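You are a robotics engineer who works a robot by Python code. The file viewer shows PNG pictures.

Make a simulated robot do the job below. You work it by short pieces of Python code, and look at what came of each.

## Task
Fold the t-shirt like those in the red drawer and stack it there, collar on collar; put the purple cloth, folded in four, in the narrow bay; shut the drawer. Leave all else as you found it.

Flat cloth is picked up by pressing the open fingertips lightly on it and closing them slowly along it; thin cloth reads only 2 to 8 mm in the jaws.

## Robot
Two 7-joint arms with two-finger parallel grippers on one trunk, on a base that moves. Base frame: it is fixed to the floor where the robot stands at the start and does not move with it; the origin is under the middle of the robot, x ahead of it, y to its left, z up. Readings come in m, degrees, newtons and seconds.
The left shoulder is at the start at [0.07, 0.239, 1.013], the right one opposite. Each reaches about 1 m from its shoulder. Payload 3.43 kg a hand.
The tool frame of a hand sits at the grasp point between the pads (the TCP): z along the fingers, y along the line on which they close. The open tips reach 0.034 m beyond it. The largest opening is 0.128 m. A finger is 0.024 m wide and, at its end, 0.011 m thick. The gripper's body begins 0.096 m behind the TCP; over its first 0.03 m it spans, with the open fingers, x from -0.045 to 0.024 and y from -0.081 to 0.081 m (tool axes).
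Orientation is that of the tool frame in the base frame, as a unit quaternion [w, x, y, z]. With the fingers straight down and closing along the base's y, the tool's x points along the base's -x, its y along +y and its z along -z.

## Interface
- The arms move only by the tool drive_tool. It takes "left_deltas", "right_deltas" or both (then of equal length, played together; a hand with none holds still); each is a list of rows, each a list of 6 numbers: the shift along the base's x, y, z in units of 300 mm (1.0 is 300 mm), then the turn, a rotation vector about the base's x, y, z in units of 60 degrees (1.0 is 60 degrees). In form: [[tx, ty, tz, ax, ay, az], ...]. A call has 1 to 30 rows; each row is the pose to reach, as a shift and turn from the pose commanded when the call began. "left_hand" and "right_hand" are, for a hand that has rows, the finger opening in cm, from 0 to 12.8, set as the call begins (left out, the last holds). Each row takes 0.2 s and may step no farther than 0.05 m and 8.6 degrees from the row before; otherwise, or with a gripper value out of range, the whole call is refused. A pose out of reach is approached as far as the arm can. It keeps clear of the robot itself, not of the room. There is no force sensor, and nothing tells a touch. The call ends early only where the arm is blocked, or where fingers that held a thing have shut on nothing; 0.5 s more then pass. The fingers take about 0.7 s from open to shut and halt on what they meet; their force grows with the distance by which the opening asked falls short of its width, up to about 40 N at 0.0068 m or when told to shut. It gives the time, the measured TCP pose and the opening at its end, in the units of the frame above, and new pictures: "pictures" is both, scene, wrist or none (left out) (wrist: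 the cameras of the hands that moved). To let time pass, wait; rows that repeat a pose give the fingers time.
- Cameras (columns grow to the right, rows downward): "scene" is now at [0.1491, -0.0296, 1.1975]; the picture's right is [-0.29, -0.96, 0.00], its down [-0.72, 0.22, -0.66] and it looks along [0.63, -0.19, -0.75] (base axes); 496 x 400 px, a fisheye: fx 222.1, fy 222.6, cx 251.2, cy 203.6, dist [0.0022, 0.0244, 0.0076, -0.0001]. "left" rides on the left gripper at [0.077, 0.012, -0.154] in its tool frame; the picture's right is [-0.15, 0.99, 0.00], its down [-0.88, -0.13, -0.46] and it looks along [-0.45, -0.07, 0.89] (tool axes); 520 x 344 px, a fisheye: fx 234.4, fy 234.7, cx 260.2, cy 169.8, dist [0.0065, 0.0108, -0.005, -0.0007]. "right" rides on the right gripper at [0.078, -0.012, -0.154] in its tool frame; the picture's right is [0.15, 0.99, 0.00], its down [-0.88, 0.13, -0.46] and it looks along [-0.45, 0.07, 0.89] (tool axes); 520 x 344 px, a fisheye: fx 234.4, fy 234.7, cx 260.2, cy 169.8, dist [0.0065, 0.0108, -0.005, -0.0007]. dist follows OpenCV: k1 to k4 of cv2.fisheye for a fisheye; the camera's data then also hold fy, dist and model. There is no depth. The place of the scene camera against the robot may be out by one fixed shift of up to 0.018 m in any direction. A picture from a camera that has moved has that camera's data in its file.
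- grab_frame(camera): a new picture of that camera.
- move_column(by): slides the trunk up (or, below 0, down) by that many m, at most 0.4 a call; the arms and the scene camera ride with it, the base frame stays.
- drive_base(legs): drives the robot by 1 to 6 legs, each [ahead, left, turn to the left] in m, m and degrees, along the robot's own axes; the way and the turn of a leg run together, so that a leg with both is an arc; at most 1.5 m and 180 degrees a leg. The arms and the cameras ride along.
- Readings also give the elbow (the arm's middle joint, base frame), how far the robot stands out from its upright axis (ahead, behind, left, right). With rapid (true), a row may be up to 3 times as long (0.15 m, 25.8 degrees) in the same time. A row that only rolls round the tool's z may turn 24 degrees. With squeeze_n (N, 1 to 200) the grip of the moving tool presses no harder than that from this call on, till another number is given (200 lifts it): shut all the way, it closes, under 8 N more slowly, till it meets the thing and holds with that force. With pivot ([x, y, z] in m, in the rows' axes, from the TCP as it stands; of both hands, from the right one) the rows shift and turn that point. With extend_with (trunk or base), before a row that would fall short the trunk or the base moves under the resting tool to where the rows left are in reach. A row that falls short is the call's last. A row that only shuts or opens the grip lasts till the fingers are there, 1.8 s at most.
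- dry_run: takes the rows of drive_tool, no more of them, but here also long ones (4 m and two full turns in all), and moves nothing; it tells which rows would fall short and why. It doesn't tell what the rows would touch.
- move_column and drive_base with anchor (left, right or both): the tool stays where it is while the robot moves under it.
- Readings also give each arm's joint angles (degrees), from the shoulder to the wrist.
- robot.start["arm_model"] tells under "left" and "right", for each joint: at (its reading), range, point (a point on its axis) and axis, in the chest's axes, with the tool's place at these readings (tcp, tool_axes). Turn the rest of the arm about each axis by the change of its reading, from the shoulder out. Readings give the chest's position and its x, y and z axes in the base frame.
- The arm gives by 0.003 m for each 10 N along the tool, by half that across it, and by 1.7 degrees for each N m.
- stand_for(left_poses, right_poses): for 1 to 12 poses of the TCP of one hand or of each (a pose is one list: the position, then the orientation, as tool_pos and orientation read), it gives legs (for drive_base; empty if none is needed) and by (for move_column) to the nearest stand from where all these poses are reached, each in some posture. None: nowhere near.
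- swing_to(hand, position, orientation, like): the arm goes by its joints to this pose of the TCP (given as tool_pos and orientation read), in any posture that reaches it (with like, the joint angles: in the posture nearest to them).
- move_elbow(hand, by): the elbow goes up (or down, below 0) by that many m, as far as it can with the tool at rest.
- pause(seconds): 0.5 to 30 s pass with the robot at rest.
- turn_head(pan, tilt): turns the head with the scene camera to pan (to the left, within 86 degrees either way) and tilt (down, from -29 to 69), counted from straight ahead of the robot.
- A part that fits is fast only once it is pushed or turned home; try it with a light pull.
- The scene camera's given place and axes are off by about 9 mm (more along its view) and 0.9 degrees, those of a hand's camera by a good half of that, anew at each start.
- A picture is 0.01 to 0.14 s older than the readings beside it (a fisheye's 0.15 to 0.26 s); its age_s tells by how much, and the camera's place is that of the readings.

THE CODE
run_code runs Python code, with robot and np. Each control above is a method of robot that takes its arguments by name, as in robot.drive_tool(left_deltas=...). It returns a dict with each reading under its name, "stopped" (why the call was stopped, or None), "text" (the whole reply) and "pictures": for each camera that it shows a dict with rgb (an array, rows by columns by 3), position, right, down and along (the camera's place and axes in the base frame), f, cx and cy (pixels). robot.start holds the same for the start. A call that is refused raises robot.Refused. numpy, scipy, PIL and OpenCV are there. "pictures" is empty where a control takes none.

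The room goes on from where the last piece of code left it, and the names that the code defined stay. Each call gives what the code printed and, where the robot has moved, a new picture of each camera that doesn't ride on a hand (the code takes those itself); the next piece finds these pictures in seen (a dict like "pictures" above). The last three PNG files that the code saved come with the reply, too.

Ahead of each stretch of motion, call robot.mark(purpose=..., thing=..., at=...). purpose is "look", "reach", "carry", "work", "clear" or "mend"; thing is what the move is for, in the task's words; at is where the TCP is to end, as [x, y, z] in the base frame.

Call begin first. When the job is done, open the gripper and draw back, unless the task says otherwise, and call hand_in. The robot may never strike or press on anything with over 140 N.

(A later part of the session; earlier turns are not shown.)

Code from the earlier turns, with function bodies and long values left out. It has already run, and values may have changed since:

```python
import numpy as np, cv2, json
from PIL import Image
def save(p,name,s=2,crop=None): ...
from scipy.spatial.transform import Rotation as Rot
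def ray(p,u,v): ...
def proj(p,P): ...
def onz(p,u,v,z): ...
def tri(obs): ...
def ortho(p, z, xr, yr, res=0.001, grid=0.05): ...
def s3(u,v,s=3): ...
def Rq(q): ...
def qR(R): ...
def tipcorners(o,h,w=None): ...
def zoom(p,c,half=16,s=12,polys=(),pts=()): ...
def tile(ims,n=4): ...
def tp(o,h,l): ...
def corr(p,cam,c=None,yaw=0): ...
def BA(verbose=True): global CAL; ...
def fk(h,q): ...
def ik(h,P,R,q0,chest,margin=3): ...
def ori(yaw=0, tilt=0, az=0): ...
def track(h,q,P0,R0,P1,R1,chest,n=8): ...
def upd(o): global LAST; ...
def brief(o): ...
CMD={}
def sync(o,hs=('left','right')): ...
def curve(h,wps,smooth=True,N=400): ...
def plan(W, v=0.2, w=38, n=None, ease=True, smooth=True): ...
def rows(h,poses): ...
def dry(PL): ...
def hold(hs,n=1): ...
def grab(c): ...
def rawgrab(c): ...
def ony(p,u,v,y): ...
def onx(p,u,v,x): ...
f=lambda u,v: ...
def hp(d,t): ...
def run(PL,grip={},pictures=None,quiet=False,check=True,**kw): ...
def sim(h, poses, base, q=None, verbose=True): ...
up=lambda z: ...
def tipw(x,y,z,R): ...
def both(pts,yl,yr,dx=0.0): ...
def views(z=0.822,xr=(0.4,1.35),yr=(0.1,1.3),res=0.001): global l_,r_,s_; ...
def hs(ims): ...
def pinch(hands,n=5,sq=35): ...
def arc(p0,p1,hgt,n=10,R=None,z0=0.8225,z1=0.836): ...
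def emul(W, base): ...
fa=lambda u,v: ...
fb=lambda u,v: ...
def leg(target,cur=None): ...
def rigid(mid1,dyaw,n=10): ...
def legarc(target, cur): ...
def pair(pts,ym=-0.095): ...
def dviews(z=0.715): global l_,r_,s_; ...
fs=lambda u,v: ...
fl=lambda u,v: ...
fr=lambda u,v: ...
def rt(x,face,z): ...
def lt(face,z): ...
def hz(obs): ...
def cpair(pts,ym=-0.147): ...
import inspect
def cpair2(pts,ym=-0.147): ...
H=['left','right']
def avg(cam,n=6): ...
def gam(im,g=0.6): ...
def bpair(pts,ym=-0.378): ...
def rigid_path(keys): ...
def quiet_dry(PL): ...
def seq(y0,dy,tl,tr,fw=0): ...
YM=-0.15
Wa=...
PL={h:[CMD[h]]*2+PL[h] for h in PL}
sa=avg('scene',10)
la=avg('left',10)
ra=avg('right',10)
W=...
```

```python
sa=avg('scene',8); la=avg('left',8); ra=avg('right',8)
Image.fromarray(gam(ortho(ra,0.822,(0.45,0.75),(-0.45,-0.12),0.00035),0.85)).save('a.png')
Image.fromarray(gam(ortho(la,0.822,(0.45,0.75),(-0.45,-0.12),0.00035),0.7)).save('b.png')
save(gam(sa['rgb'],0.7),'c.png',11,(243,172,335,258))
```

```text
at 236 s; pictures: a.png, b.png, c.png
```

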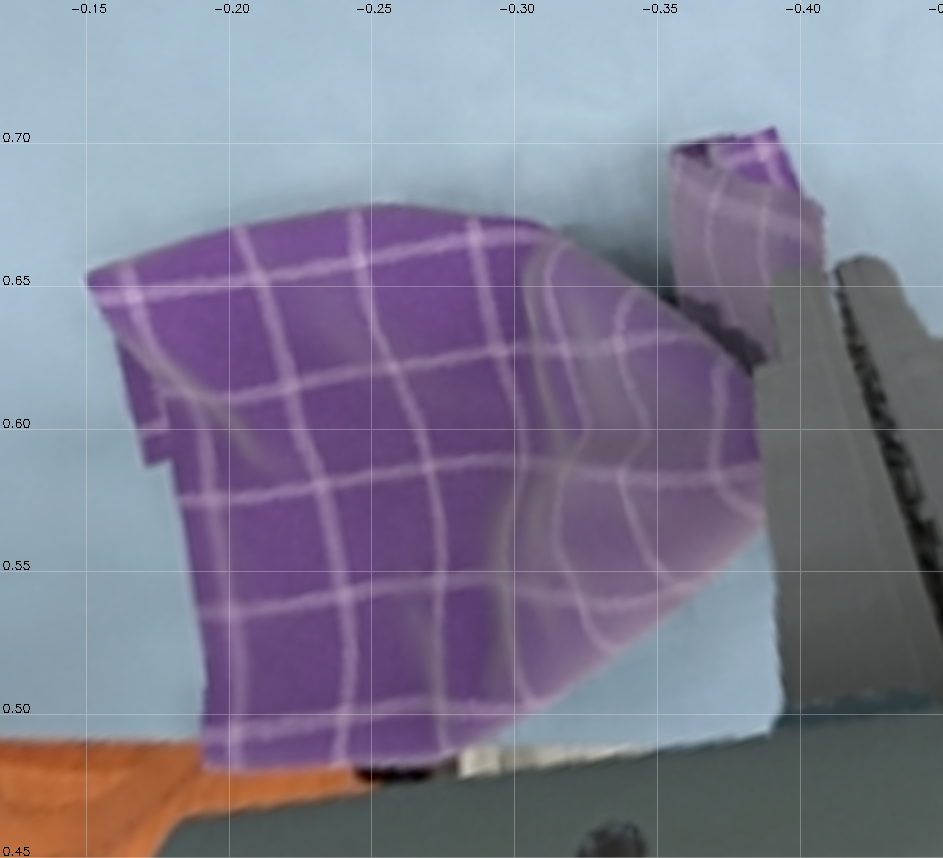

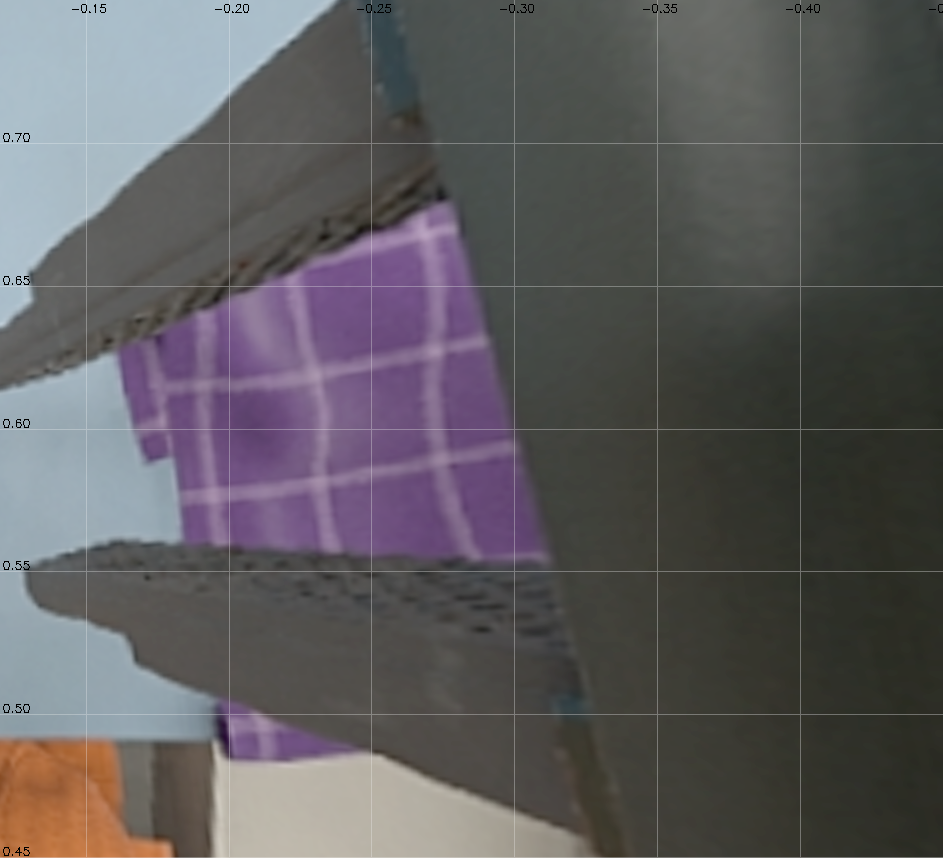

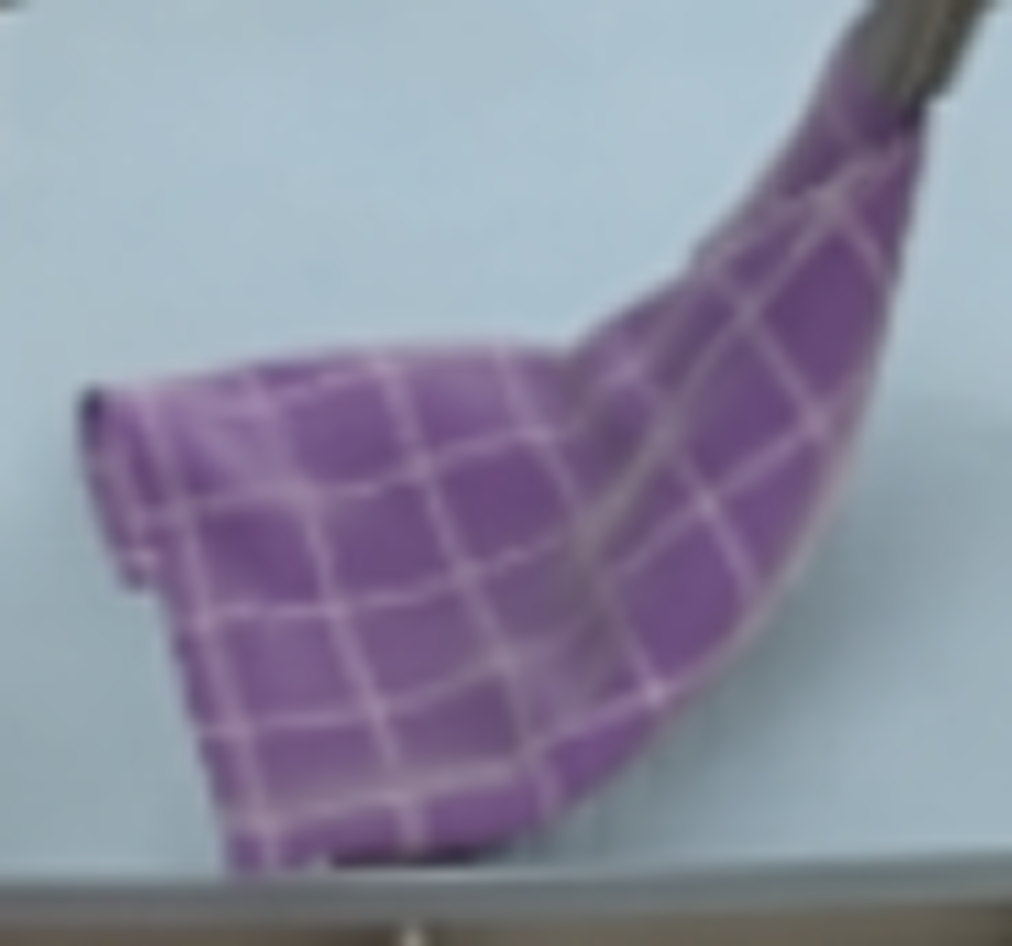

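```python
Rl=ori(-82,0.8,8)
g=np.array([0.5805,-0.204,0.853])
robot.mark(purpose='mend',thing='purple cloth',at=[float(x) for x in g])
o=run(plan({'left':[(g+[-0.003,0.02,0.045],Rl),(g+[0,0,0.016],Rl)]},v=0.14),grip={'left':3.5})
l_=grab('left'); r_=grab('right')
save(l_,'a.png',4,(140,70,390,260))
im=ortho(l_,0.822,(0.48,0.68),(-0.32,-0.12),0.00025); Image.fromarray(gam(im,0.8)).save('b.png')
```

```text
left pos [0.5809, -0.2038, 0.8688] err mm [ 0.4  0.2 -0.2] ang [ 0.3  0.  -0.1] w 0.035 q [85.1, 7.8, -99.3, 82.5, 85.3, -79.6, -5.7] chest z 1.2129
at 239 s; pictures: scene, a.png, b.png
```

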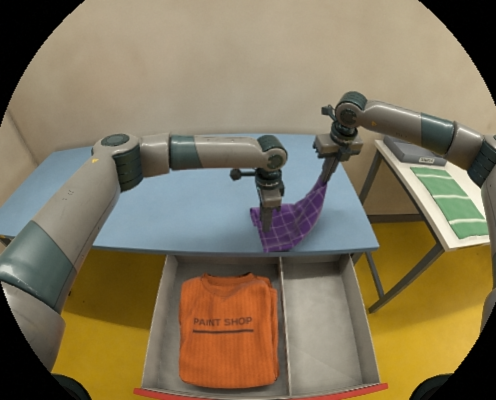

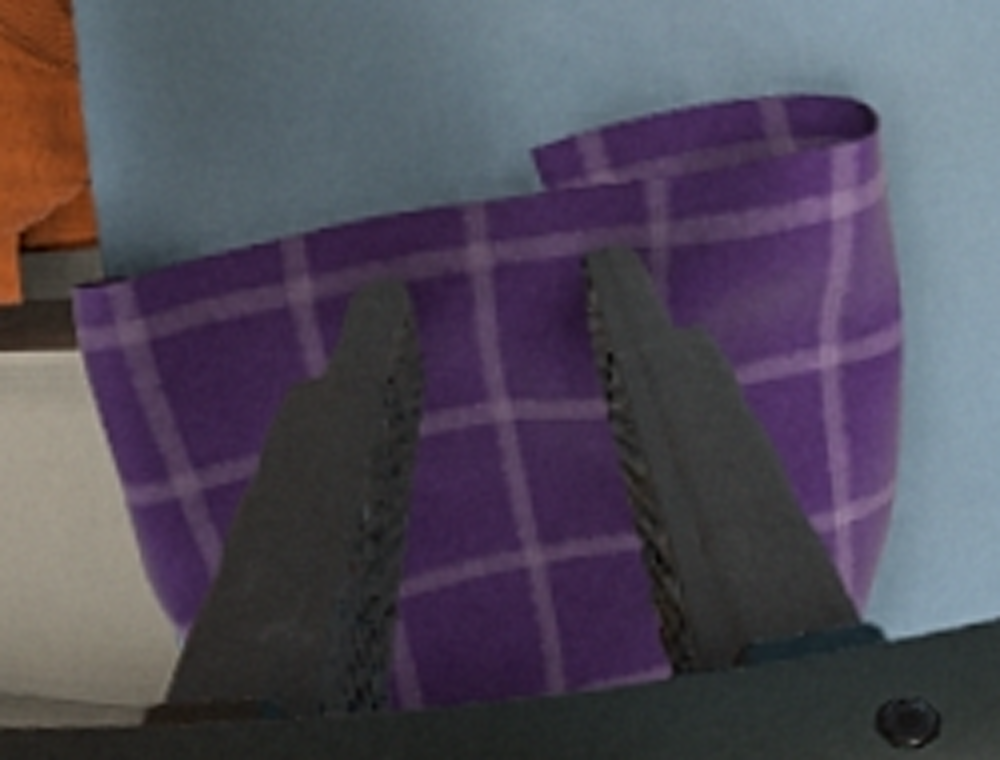

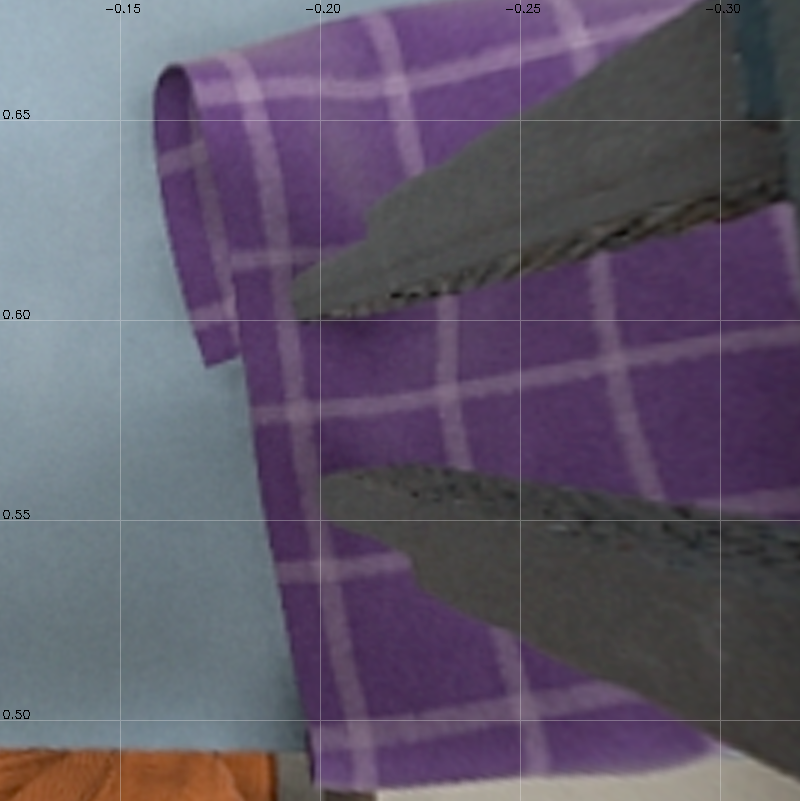

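```python
o=run(plan({'left':[(g+[0,-0.001,0],Rl)]},v=0.06))
o=run(hold(['left'],5),grip={'left':0},squeeze_n=7,check=False)
o=run(hold(['left'],2),grip={'left':0},squeeze_n=38,check=False)
l_=grab('left'); r_=grab('right')
save(l_,'a.png',4,(140,70,390,260)); save(r_,'b.png',4,(80,70,330,260))
```

```text
left pos [0.5812, -0.2049, 0.8558] err mm [0.7 0.1 2.8] ang [0.3 0.2 0. ] w 0.035 q [83.9, 7.4, -99.6, 81.4, 84.5, -78.9, -6.2] chest z 1.2131
left pos [0.5809, -0.2053, 0.8557] err mm [ 0.4 -0.3  2.7] ang [0.1 0.2 0. ] w 0.0022 q [83.8, 7.4, -99.5, 81.5, 84.4, -78.9, -6.1] chest z 1.213
left pos [0.5809, -0.2055, 0.8557] err mm [ 0.4 -0.5  2.7] ang [0.2 0.1 0. ] w 0.0019 q [83.8, 7.4, -99.5, 81.4, 84.5, -79.0, -6.1] chest z 1.213
at 243 s; pictures: scene, a.png, b.png
```

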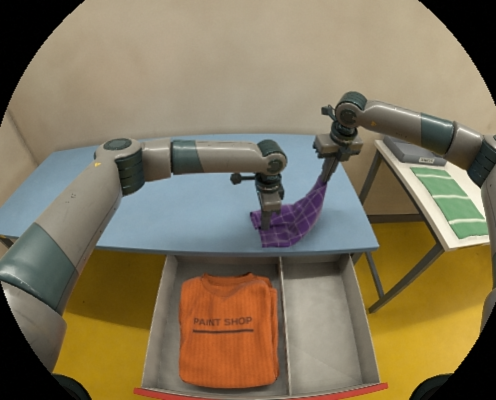

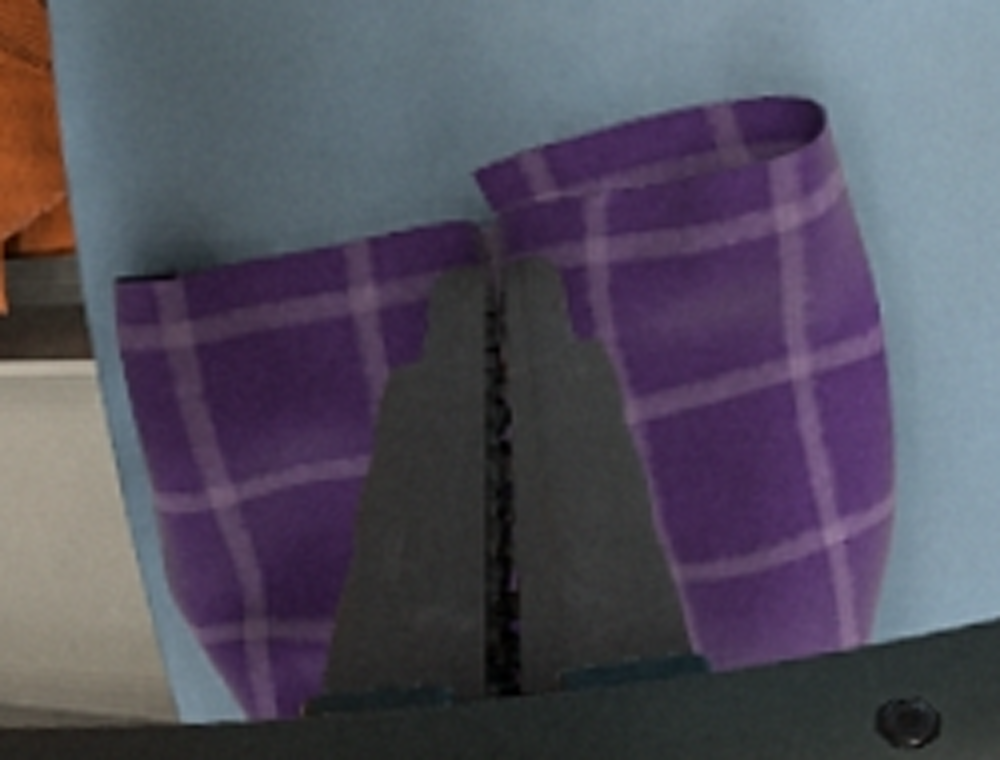

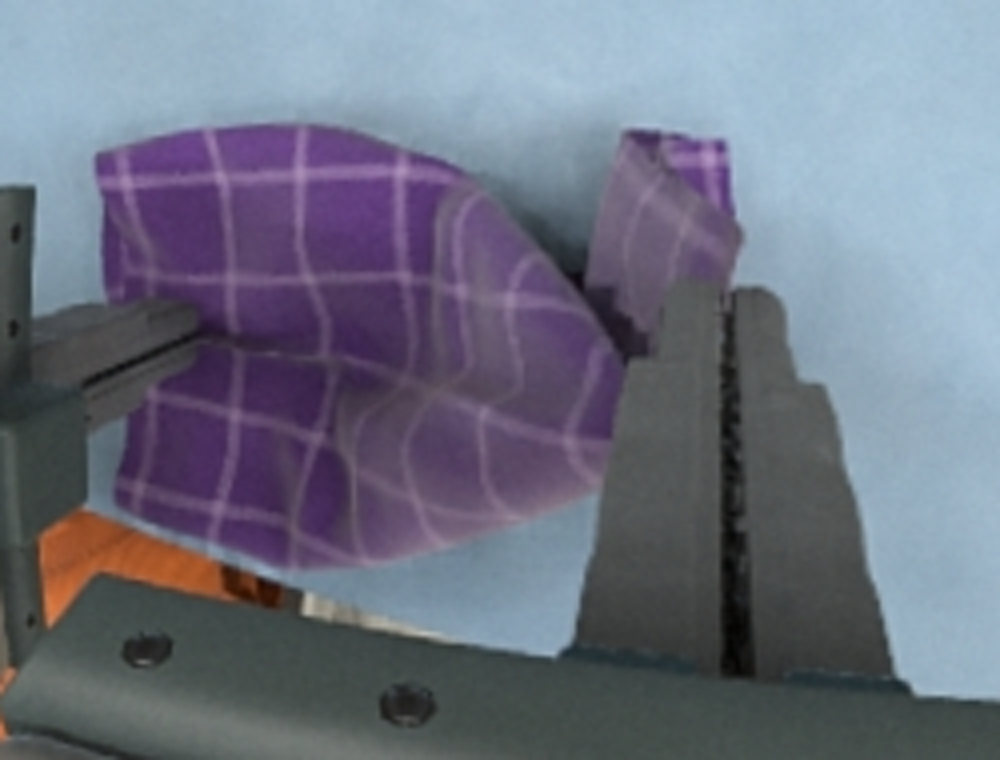

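```python
FW=7
W={'left':[tipw(0.572,-0.195,0.90,ori(-72)),tipw(0.545,-0.165,0.975,ori(-50)),tipw(0.505,-0.145,1.012,ori(-24)),tipw(0.481,-0.15,1.02,ori(0))],
   'right':[tipw(0.67,-0.39,0.995,ori(-182,13,0)),tipw(0.705,-0.35,1.018,ori(-192,11,0)),tipw(0.752,-0.258,1.022,ori(-190,9,0)),tipw(0.773,-0.15,1.02,ori(-180,FW,0))]}
PL=plan(W,v=0.13,w=32)
tip=lambda PR:PR[0]+PR[1].apply([0,0,0.034])
print([round(float(np.linalg.norm(tip(a)-tip(b))),3) for a,b in zip(PL['left'],PL['right'])])
robot.mark(purpose='mend',thing='purple cloth',at=[float(x) for x in W['left'][-1][0]])
o=run(PL)
views(0.823,(0.4,0.9),(-0.45,0.15),0.0007)
```

```text
[0.246, 0.242, 0.239, 0.238, 0.239, 0.242, 0.247, 0.251, 0.257, 0.263, 0.269, 0.273, 0.277, 0.281, 0.286, 0.29, 0.292]
left pos [0.4819, -0.1496, 1.0536] err mm [ 0.9  0.4 -0.4] ang [0.  0.  0.2] w 0.0019 q [101.7, 18.3, -91.8, 108.0, 100.9, -88.4, 90.4] chest z 1.2121
right pos [0.7693, -0.1502, 1.0535] err mm [ 0.4 -0.2 -0.2] ang [-0.2 -0.3 -0.1] w 0.0019 q [97.2, -3.7, -92.7, 35.8, -88.2, 88.3, 38.9] chest z 1.2121
at 249 s; pictures: scene, s.png, o2.png, lr.png
```

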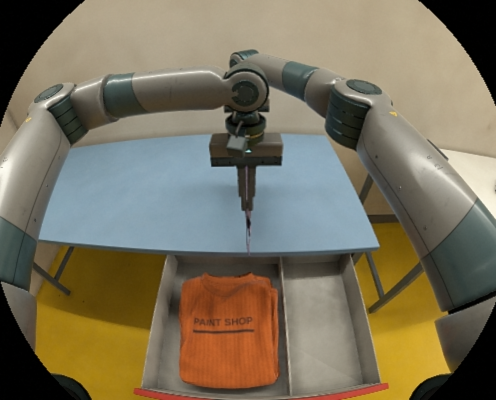

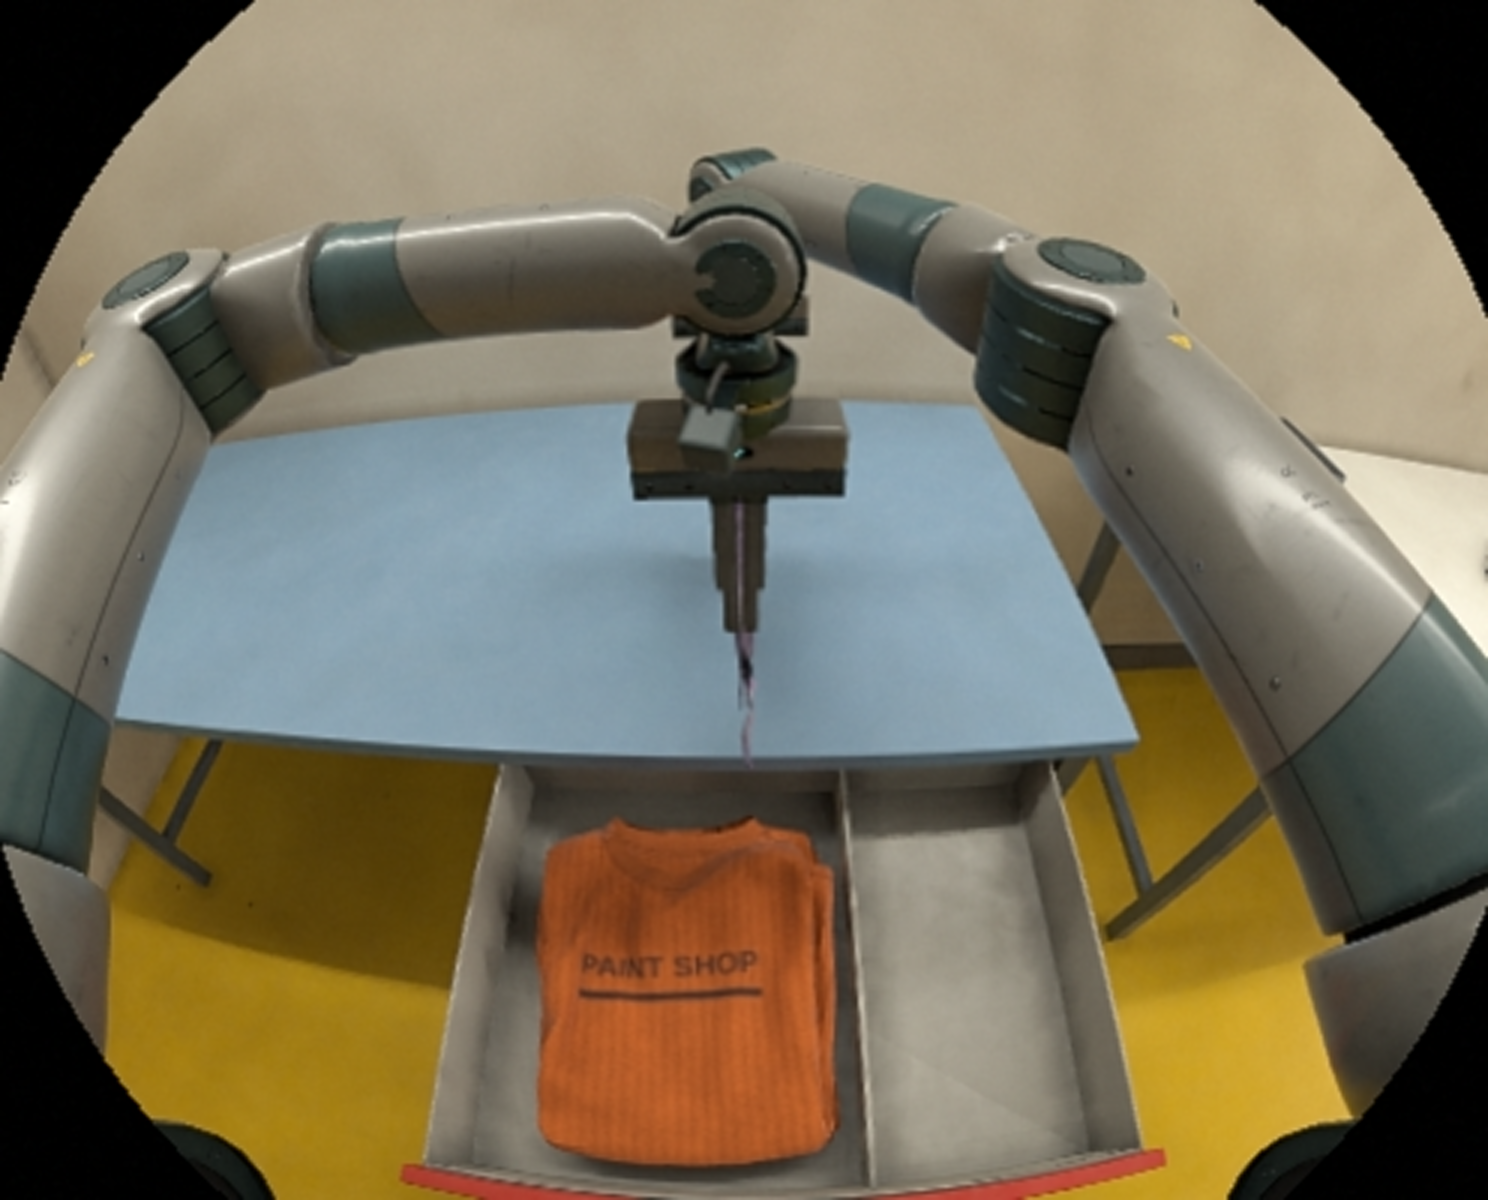

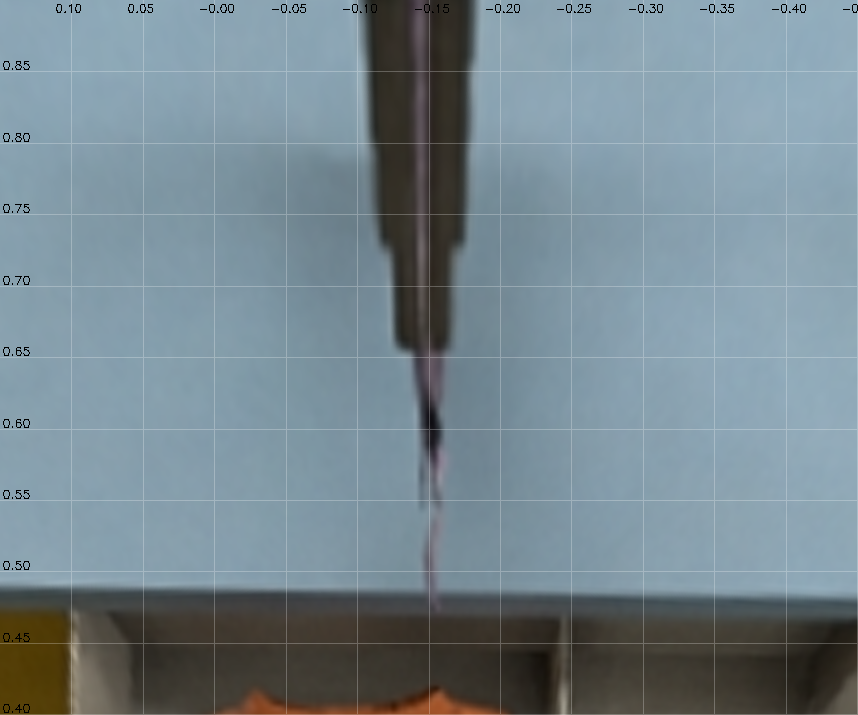

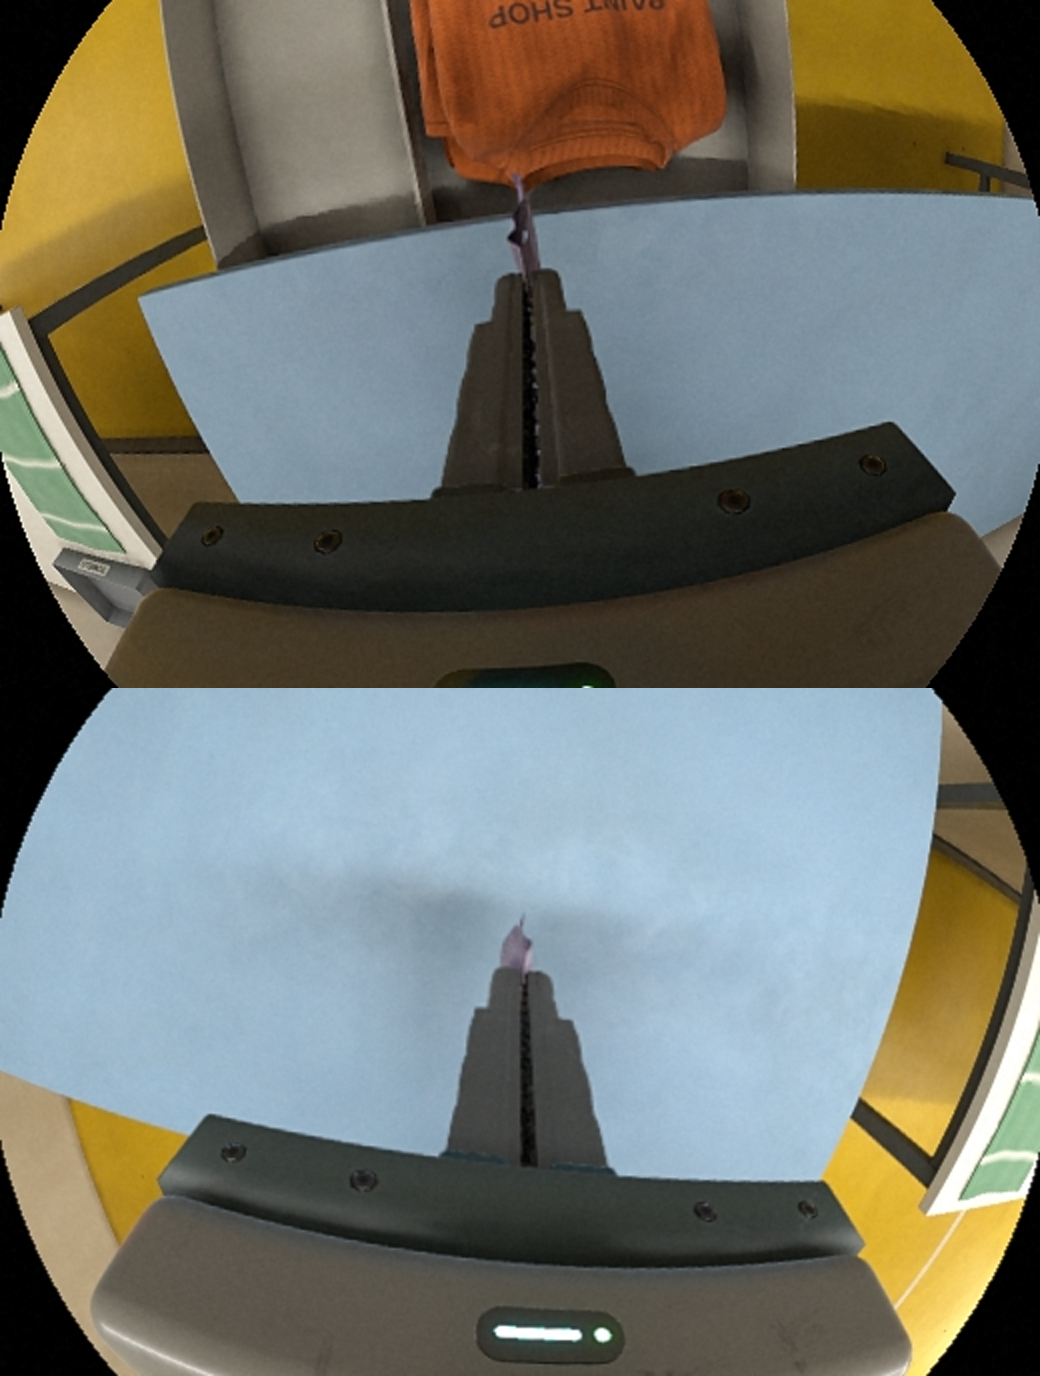

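```python
RRr=lambda t:Rot.from_rotvec([np.radians(t),0,0])*ori(-180,FW,0)
def layW(tl,tr,xl=0.479,xr=0.773):
    P=[(-0.157,0.973,0.07),(-0.21,0.925,0.4),(-0.28,0.866,0.77),(-0.322,0.834,1)]
    return {'left':[tipw(xl,y,z-(0.003 if f==1 and tl<15 else 0),ori(0,tl*f,90)) for y,z,f in P],'right':[tipw(xr,y,z,RRr(tr*f)) for y,z,f in P]}
for tl,tr in[(25,25),(18,25),(10,25),(0,25),(0,15)]:
    print(tl,tr,quiet_dry(plan(layW(tl,tr),v=0.12)))
def oh(h,x,y,z,T,yawr=-270,sp=0):
    if h=='left': R=ori(-90,T,0)*Rot.from_euler('y',-sp,degrees=True)
    else: R=ori(yawr,T,0)*Rot.from_euler('y',(sp if yawr==-90 else -sp),degrees=True)
    return tipw(x,y,z,R)
print('finger dirs',oh('left',0,0,0,50,-90,8)[1].apply([0,0,1]),oh('right',0,0,0,50,-90,8)[1].apply([0,0,1]))
W1=layW(10,25)
for yawr,sp in[(-270,0),(-90,9)]:
  for T in(45,55,65):
    b=(-0.25,-0.152,-0.9)
    mid={'left':[tipw(0.5,-0.27,0.93,ori(-20)),tipw(0.58,-0.18,0.95,ori(-60,T/2,0))],'right':[tipw(0.75,-0.38,0.93,ori(-180+(yawr+180)*0.2,10,0)),tipw(0.68,-0.37,0.95,ori(-180+(yawr+180)*0.7,T/2,0))]}
    G={h:[oh(h,0.42,y,0.84,T,yawr,sp),oh(h,0.481,y,0.8225,T,yawr,sp)] for h,y in(('left',-0.182),('right',-0.313))}
    We=emul(G,b)
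    print(yawr,T,quiet_dry(plan({h:W1[h]+mid[h]+We[h] for h in H},v=0.2,n=30)))
```

```text
25 25 every row is in reach
18 25 every row is in reach
10 25 every row is in reach
0 25 every row is in reach
0 15 every row is in reach
finger dirs [ 0.75858935 -0.1391731  -0.63653204] [ 0.75858935  0.1391731  -0.63653204]
-270 45 every row is in reach
-270 55 right hand would fall short: row 27, 28, 29, 30 (row 27: joint 5, 7 at its end (1 is at the shoulder); short by 0.019 m and 6.0 degrees; another postu
-270 65 right hand would fall short: row 25, 26, 27, 28, 29, 30 (row 25: joint 5, 7 at its end (1 is at the shoulder); short by 0.008 m and 2.0 degrees; anoth
-90 45 every row is in reach
-90 55 right hand would fall short: row 27, 28, 29, 30 (row 27: joint 5 at its end (1 is at the shoulder); short by 0.019 m and 6.0 degrees; another posture 
-90 65 right hand would fall short: row 25, 26, 27, 28, 29, 30 (row 25: joint 5 at its end (1 is at the shoulder); short by 0.011 m and 3.0 degrees; another
at 249 s; pictures: scene
```

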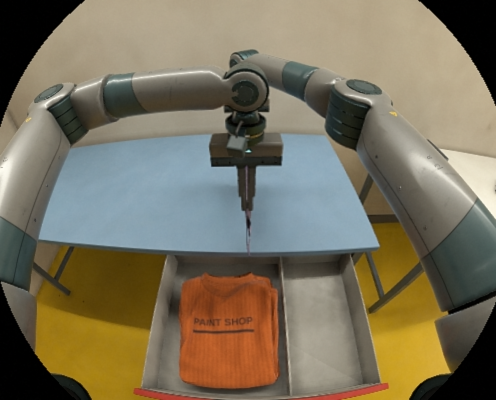

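```python
W=layW(24,25)
for h in H: W[h][-1]=(W[h][-1][0]+[0,0,0.001],W[h][-1][1])
robot.mark(purpose='work',thing='purple cloth',at=[float(x) for x in W['left'][-1][0]])
o=run(plan(W,v=0.12))
views(0.823,(0.4,0.9),(-0.5,0.0),0.0007)
```

```text
left pos [0.4795, -0.3364, 0.8656] err mm [ 0.5 -0.6 -0.5] ang [0.  0.1 0.1] w 0.0019 q [86.4, -22.9, -108.8, 61.4, 93.3, -97.0, 85.1] chest z 1.2133
right pos [0.769, -0.3361, 0.8654] err mm [ 0.1  0.2 -0.2] ang [-0.1  0.3 -0.3] w 0.0019 q [76.7, 24.8, -82.6, 50.8, -80.0, 67.3, 21.6] chest z 1.2133
at 253 s; pictures: scene, s.png, o2.png, lr.png
```

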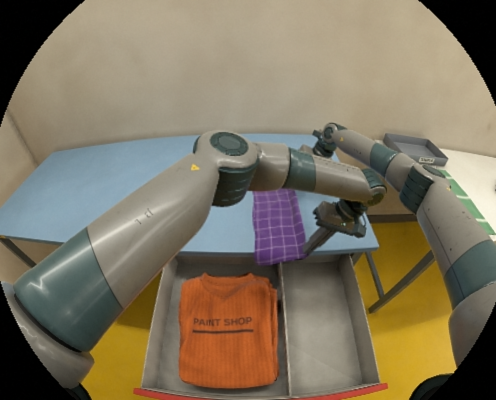

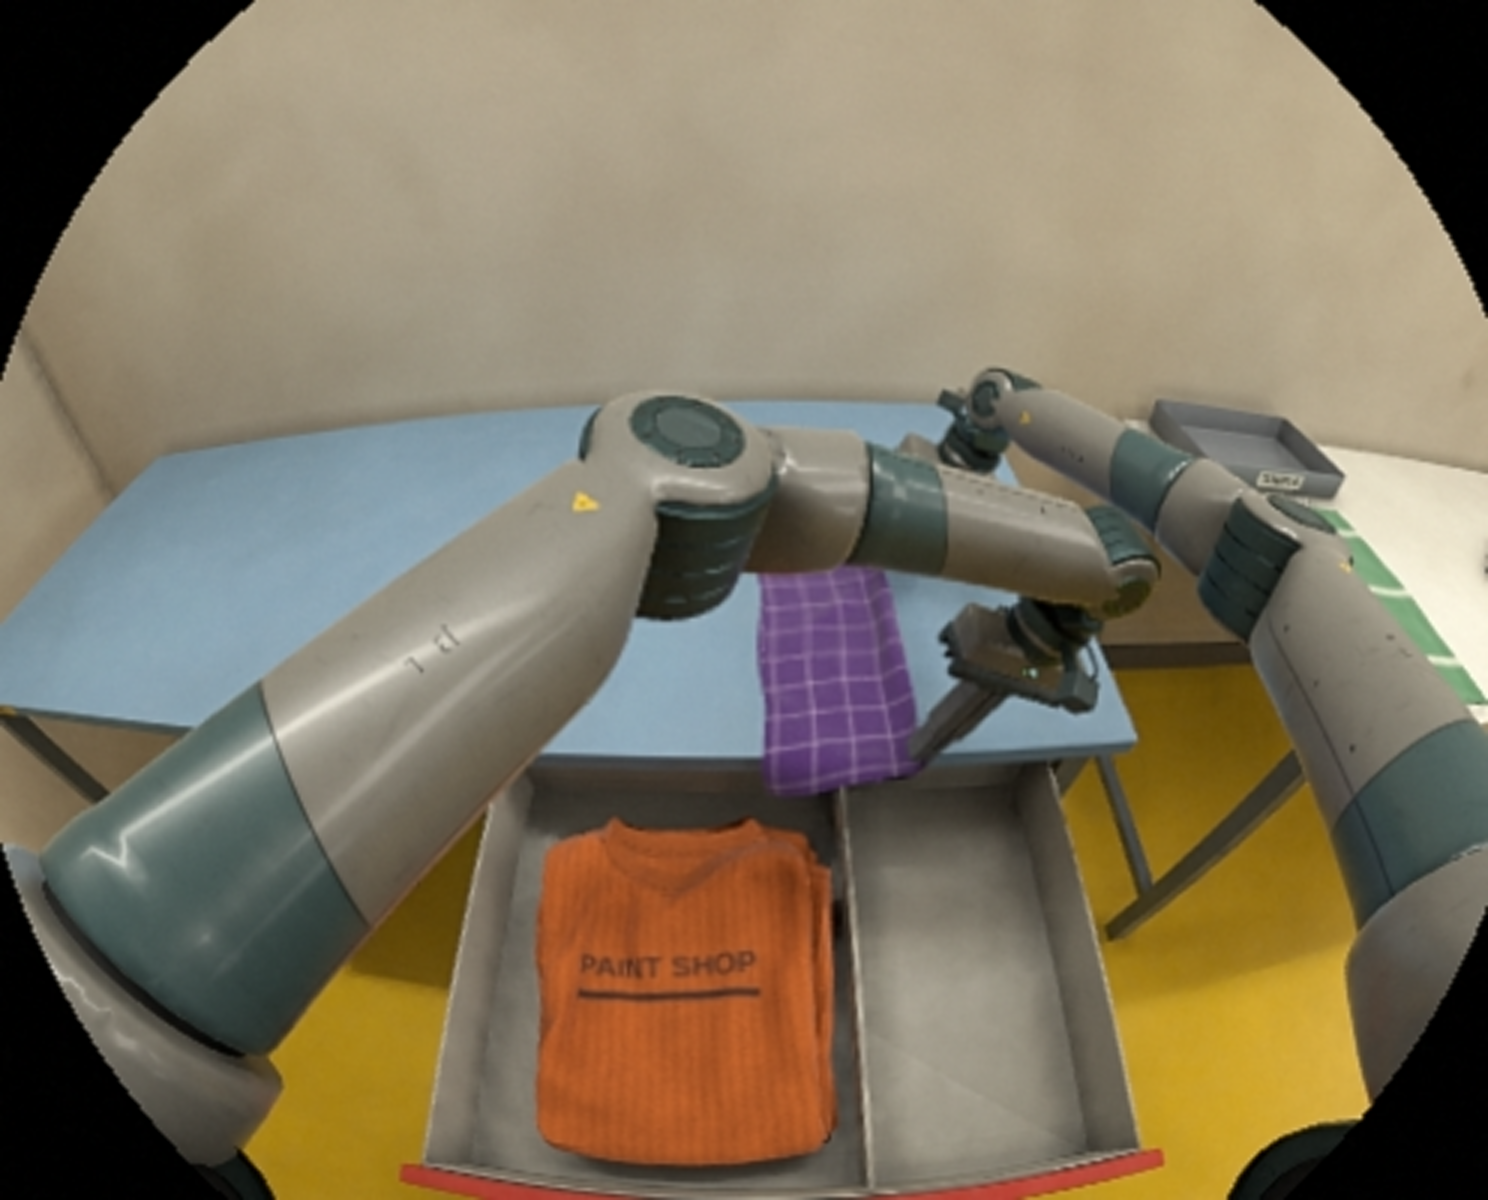

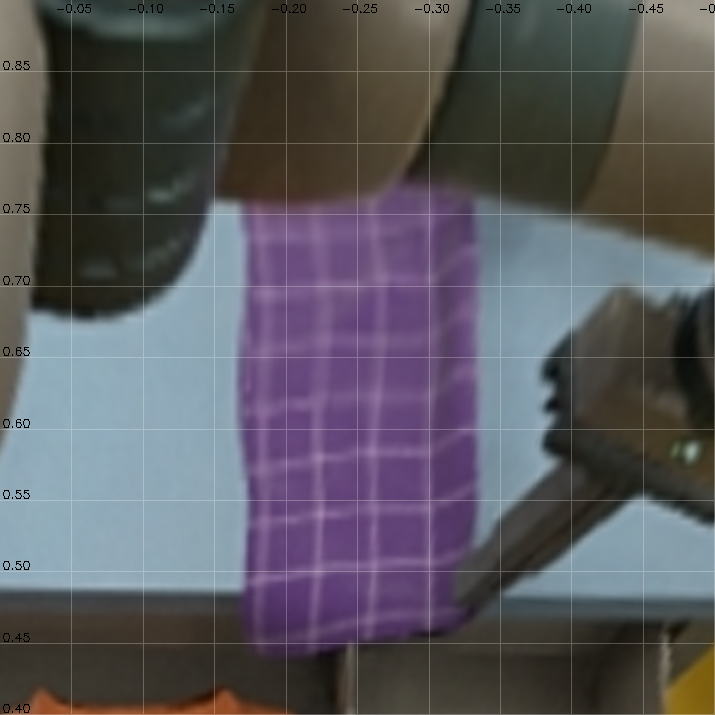

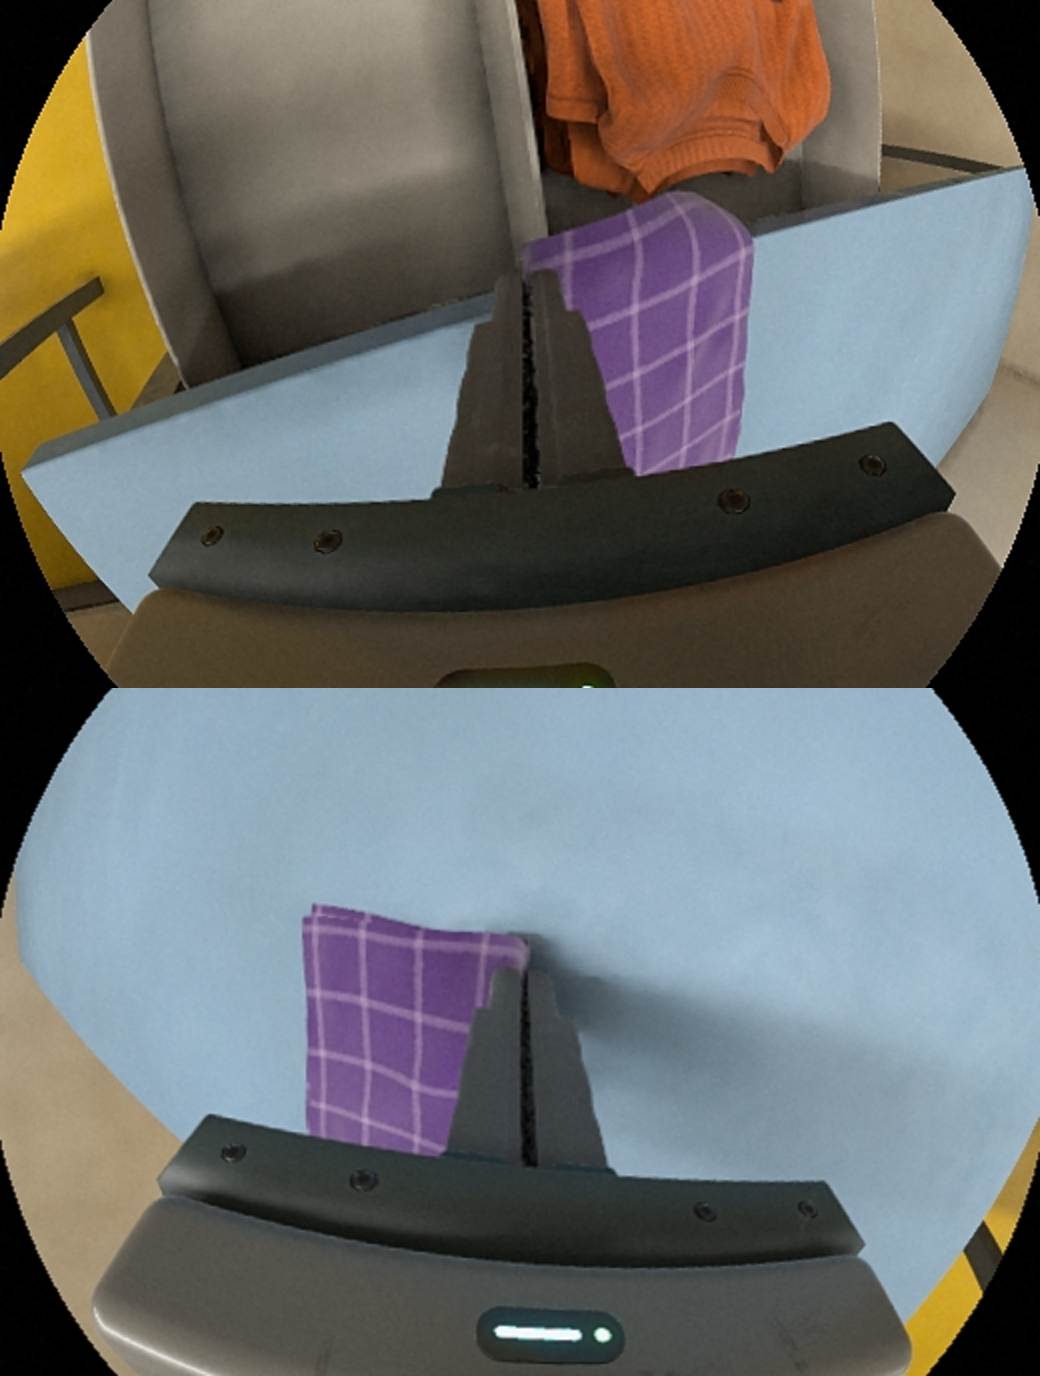

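```python
sa=avg('scene',8); la=avg('left',8); ra=avg('right',8)
save(gam(sa['rgb'],0.7),'a.png',14,(245,232,315,275)); save(gam(la['rgb'],0.75),'b.png',7,(245,80,395,200))
Image.fromarray(gam(ortho(ra,0.822,(0.6,0.85),(-0.37,-0.12),0.00035),0.85)).save('c.png')
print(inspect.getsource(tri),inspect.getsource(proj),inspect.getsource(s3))
```

```text
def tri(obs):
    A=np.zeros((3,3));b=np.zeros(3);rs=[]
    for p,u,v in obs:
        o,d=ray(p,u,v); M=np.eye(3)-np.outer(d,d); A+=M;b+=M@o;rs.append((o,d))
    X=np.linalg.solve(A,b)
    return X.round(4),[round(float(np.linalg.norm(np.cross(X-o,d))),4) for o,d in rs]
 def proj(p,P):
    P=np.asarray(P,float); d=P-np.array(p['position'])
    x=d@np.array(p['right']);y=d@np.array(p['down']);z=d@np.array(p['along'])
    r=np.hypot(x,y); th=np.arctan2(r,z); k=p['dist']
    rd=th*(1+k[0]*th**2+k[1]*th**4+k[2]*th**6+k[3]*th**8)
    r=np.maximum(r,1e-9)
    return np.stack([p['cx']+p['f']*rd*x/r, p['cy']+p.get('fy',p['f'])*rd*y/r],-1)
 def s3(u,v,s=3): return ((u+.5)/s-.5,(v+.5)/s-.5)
at 253 s; pictures: a.png, b.png, c.png
```

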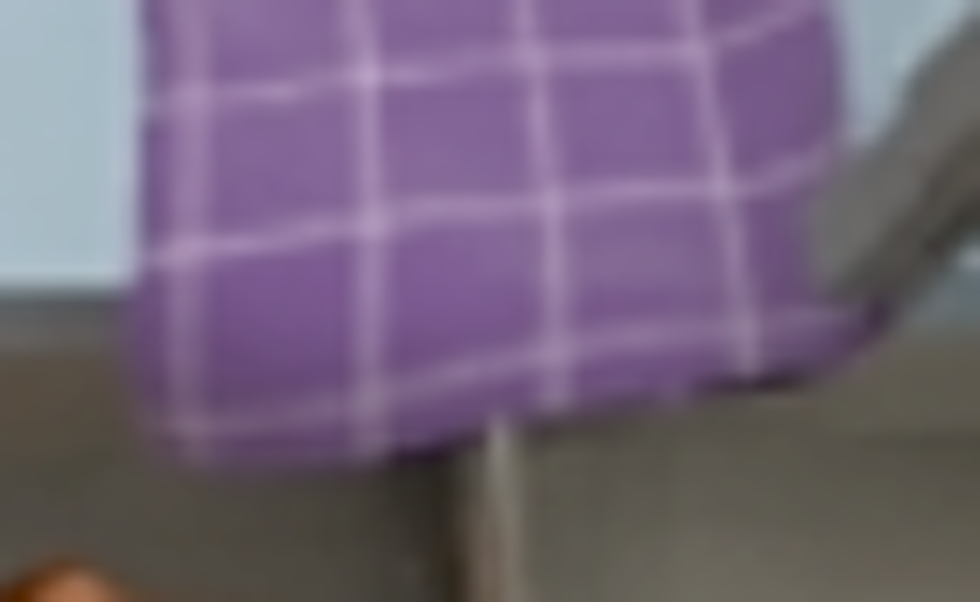

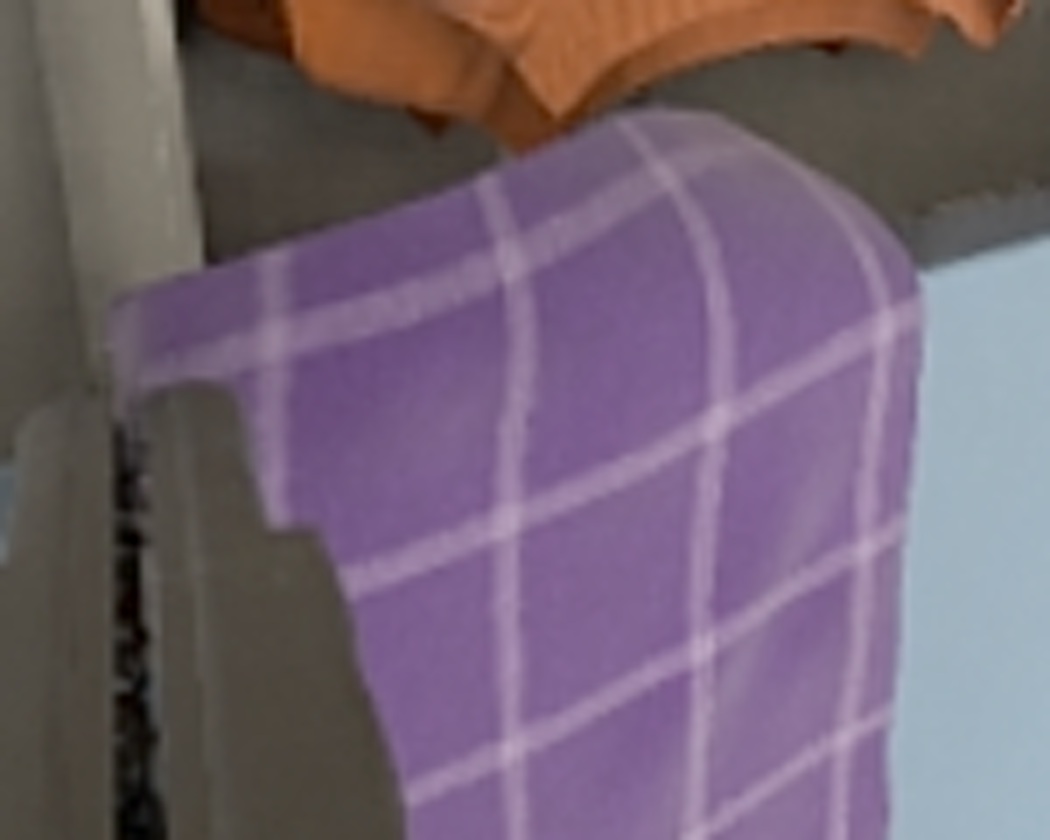

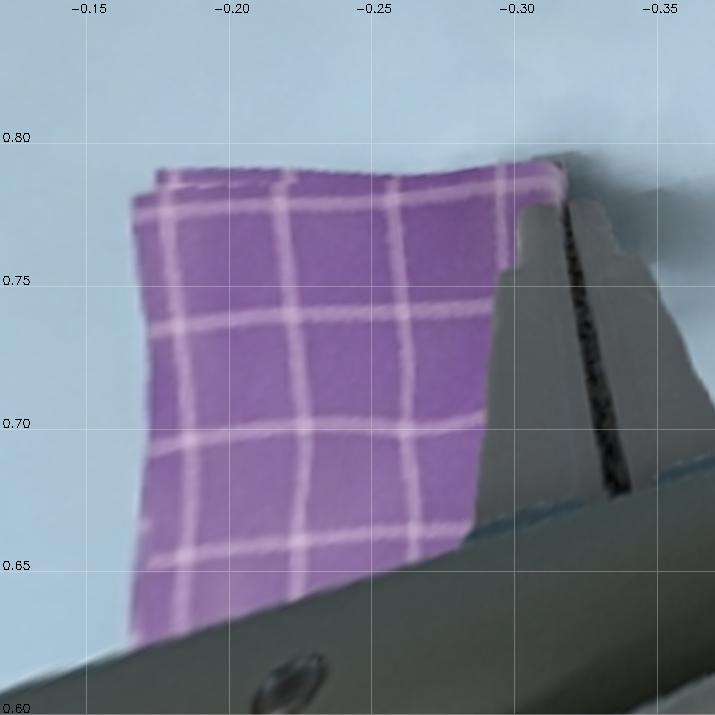

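```python
def cs(u,v): a=s3(u,v,14); return (sa,a[0]+245,a[1]+232)
def cl(u,v): a=s3(u,v,7); return (la,a[0]+245,a[1]+80)
for n,a,b in[('1x2',(370,405),(665,178)),('1x3',(555,357),(512,262)),('1x4',(742,328),(278,340)),('2x1',(185,250),(885,322)),('2x2',(372,226),(715,420)),('2x3',(548,202),(508,522)),('3x1',(192,98),(865,548)),('end2',(368,455),(620,120))]:
    print(n,tri([cs(*a),cl(*b)]))
for z in (0.81,0.80,0.79,0.78): print(z,onz(*cs(195,428),z).round(4),onz(*cs(155,455),z).round(4))
print('edge',onz(*cs(60,290),0.8195),onz(*cl(1000,250),0.8195))
```

```text
1x2 (array([ 0.4641, -0.2198,  0.8102]), [0.0014, 0.0014])
1x3 (array([ 0.4676, -0.2585,  0.8214]), [0.0013, 0.0013])
1x4 (array([ 0.4687, -0.2984,  0.8267]), [0.0005, 0.0005])
2x1 (array([ 0.494 , -0.1816,  0.8236]), [0.0002, 0.0002])
2x2 (array([ 0.5005, -0.2221,  0.8232]), [0.0007, 0.0007])
2x3 (array([ 0.5068, -0.2614,  0.8209]), [0.0006, 0.0006])
3x1 (array([ 0.5349, -0.1845,  0.823 ]), [0.0001, 0.0001])
end2 (array([ 0.4566, -0.2196,  0.8004]), [0.0008, 0.0008])
0.81 [ 0.458  -0.1828  0.81  ] [ 0.4516 -0.1742  0.81  ]
0.8 [ 0.4638 -0.1832  0.8   ] [ 0.4572 -0.1745  0.8   ]
0.79 [ 0.4695 -0.1836  0.79  ] [ 0.4629 -0.1747  0.79  ]
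0.78 [ 0.4753 -0.184   0.78  ] [ 0.4686 -0.175   0.78  ]
edge [ 0.48717869 -0.15477775  0.8195    ] [ 0.48892934 -0.14416672  0.8195    ]
at 253 s; pictures: none, as the robot has not moved
```

```python
W={'left':[(CMD['left'][0]+[0.008,0,0],CMD['left'][1])],'right':[(CMD['right'][0]+[0.008,-0.02,0],CMD['right'][1])]}
robot.mark(purpose='work',thing='purple cloth',at=[float(x) for x in W['left'][-1][0]])
o=run(plan(W,v=0.04))
sa=avg('scene',8); la=avg('left',8); ra=avg('right',8)
save(gam(sa['rgb'],0.7),'a.png',14,(245,232,315,275)); save(gam(la['rgb'],0.75),'b.png',7,(245,80,395,200))
Image.fromarray(gam(ortho(ra,0.822,(0.6,0.85),(-0.37,-0.12),0.00035),0.85)).save('c.png')
```

```text
left pos [0.4873, -0.336, 0.8653] err mm [ 0.3 -0.2 -0.8] ang [0.  0.2 0. ] w 0.0019 q [86.2, -23.1, -108.9, 59.7, 93.1, -97.0, 83.6] chest z 1.2133
right pos [0.7769, -0.3559, 0.8656] err mm [0.  0.4 0. ] ang [-0.   0.2 -0.2] w 0.0019 q [76.8, 24.5, -81.8, 46.6, -78.9, 68.7, 17.6] chest z 1.2133
at 254 s; pictures: scene, a.png, b.png, c.png
```

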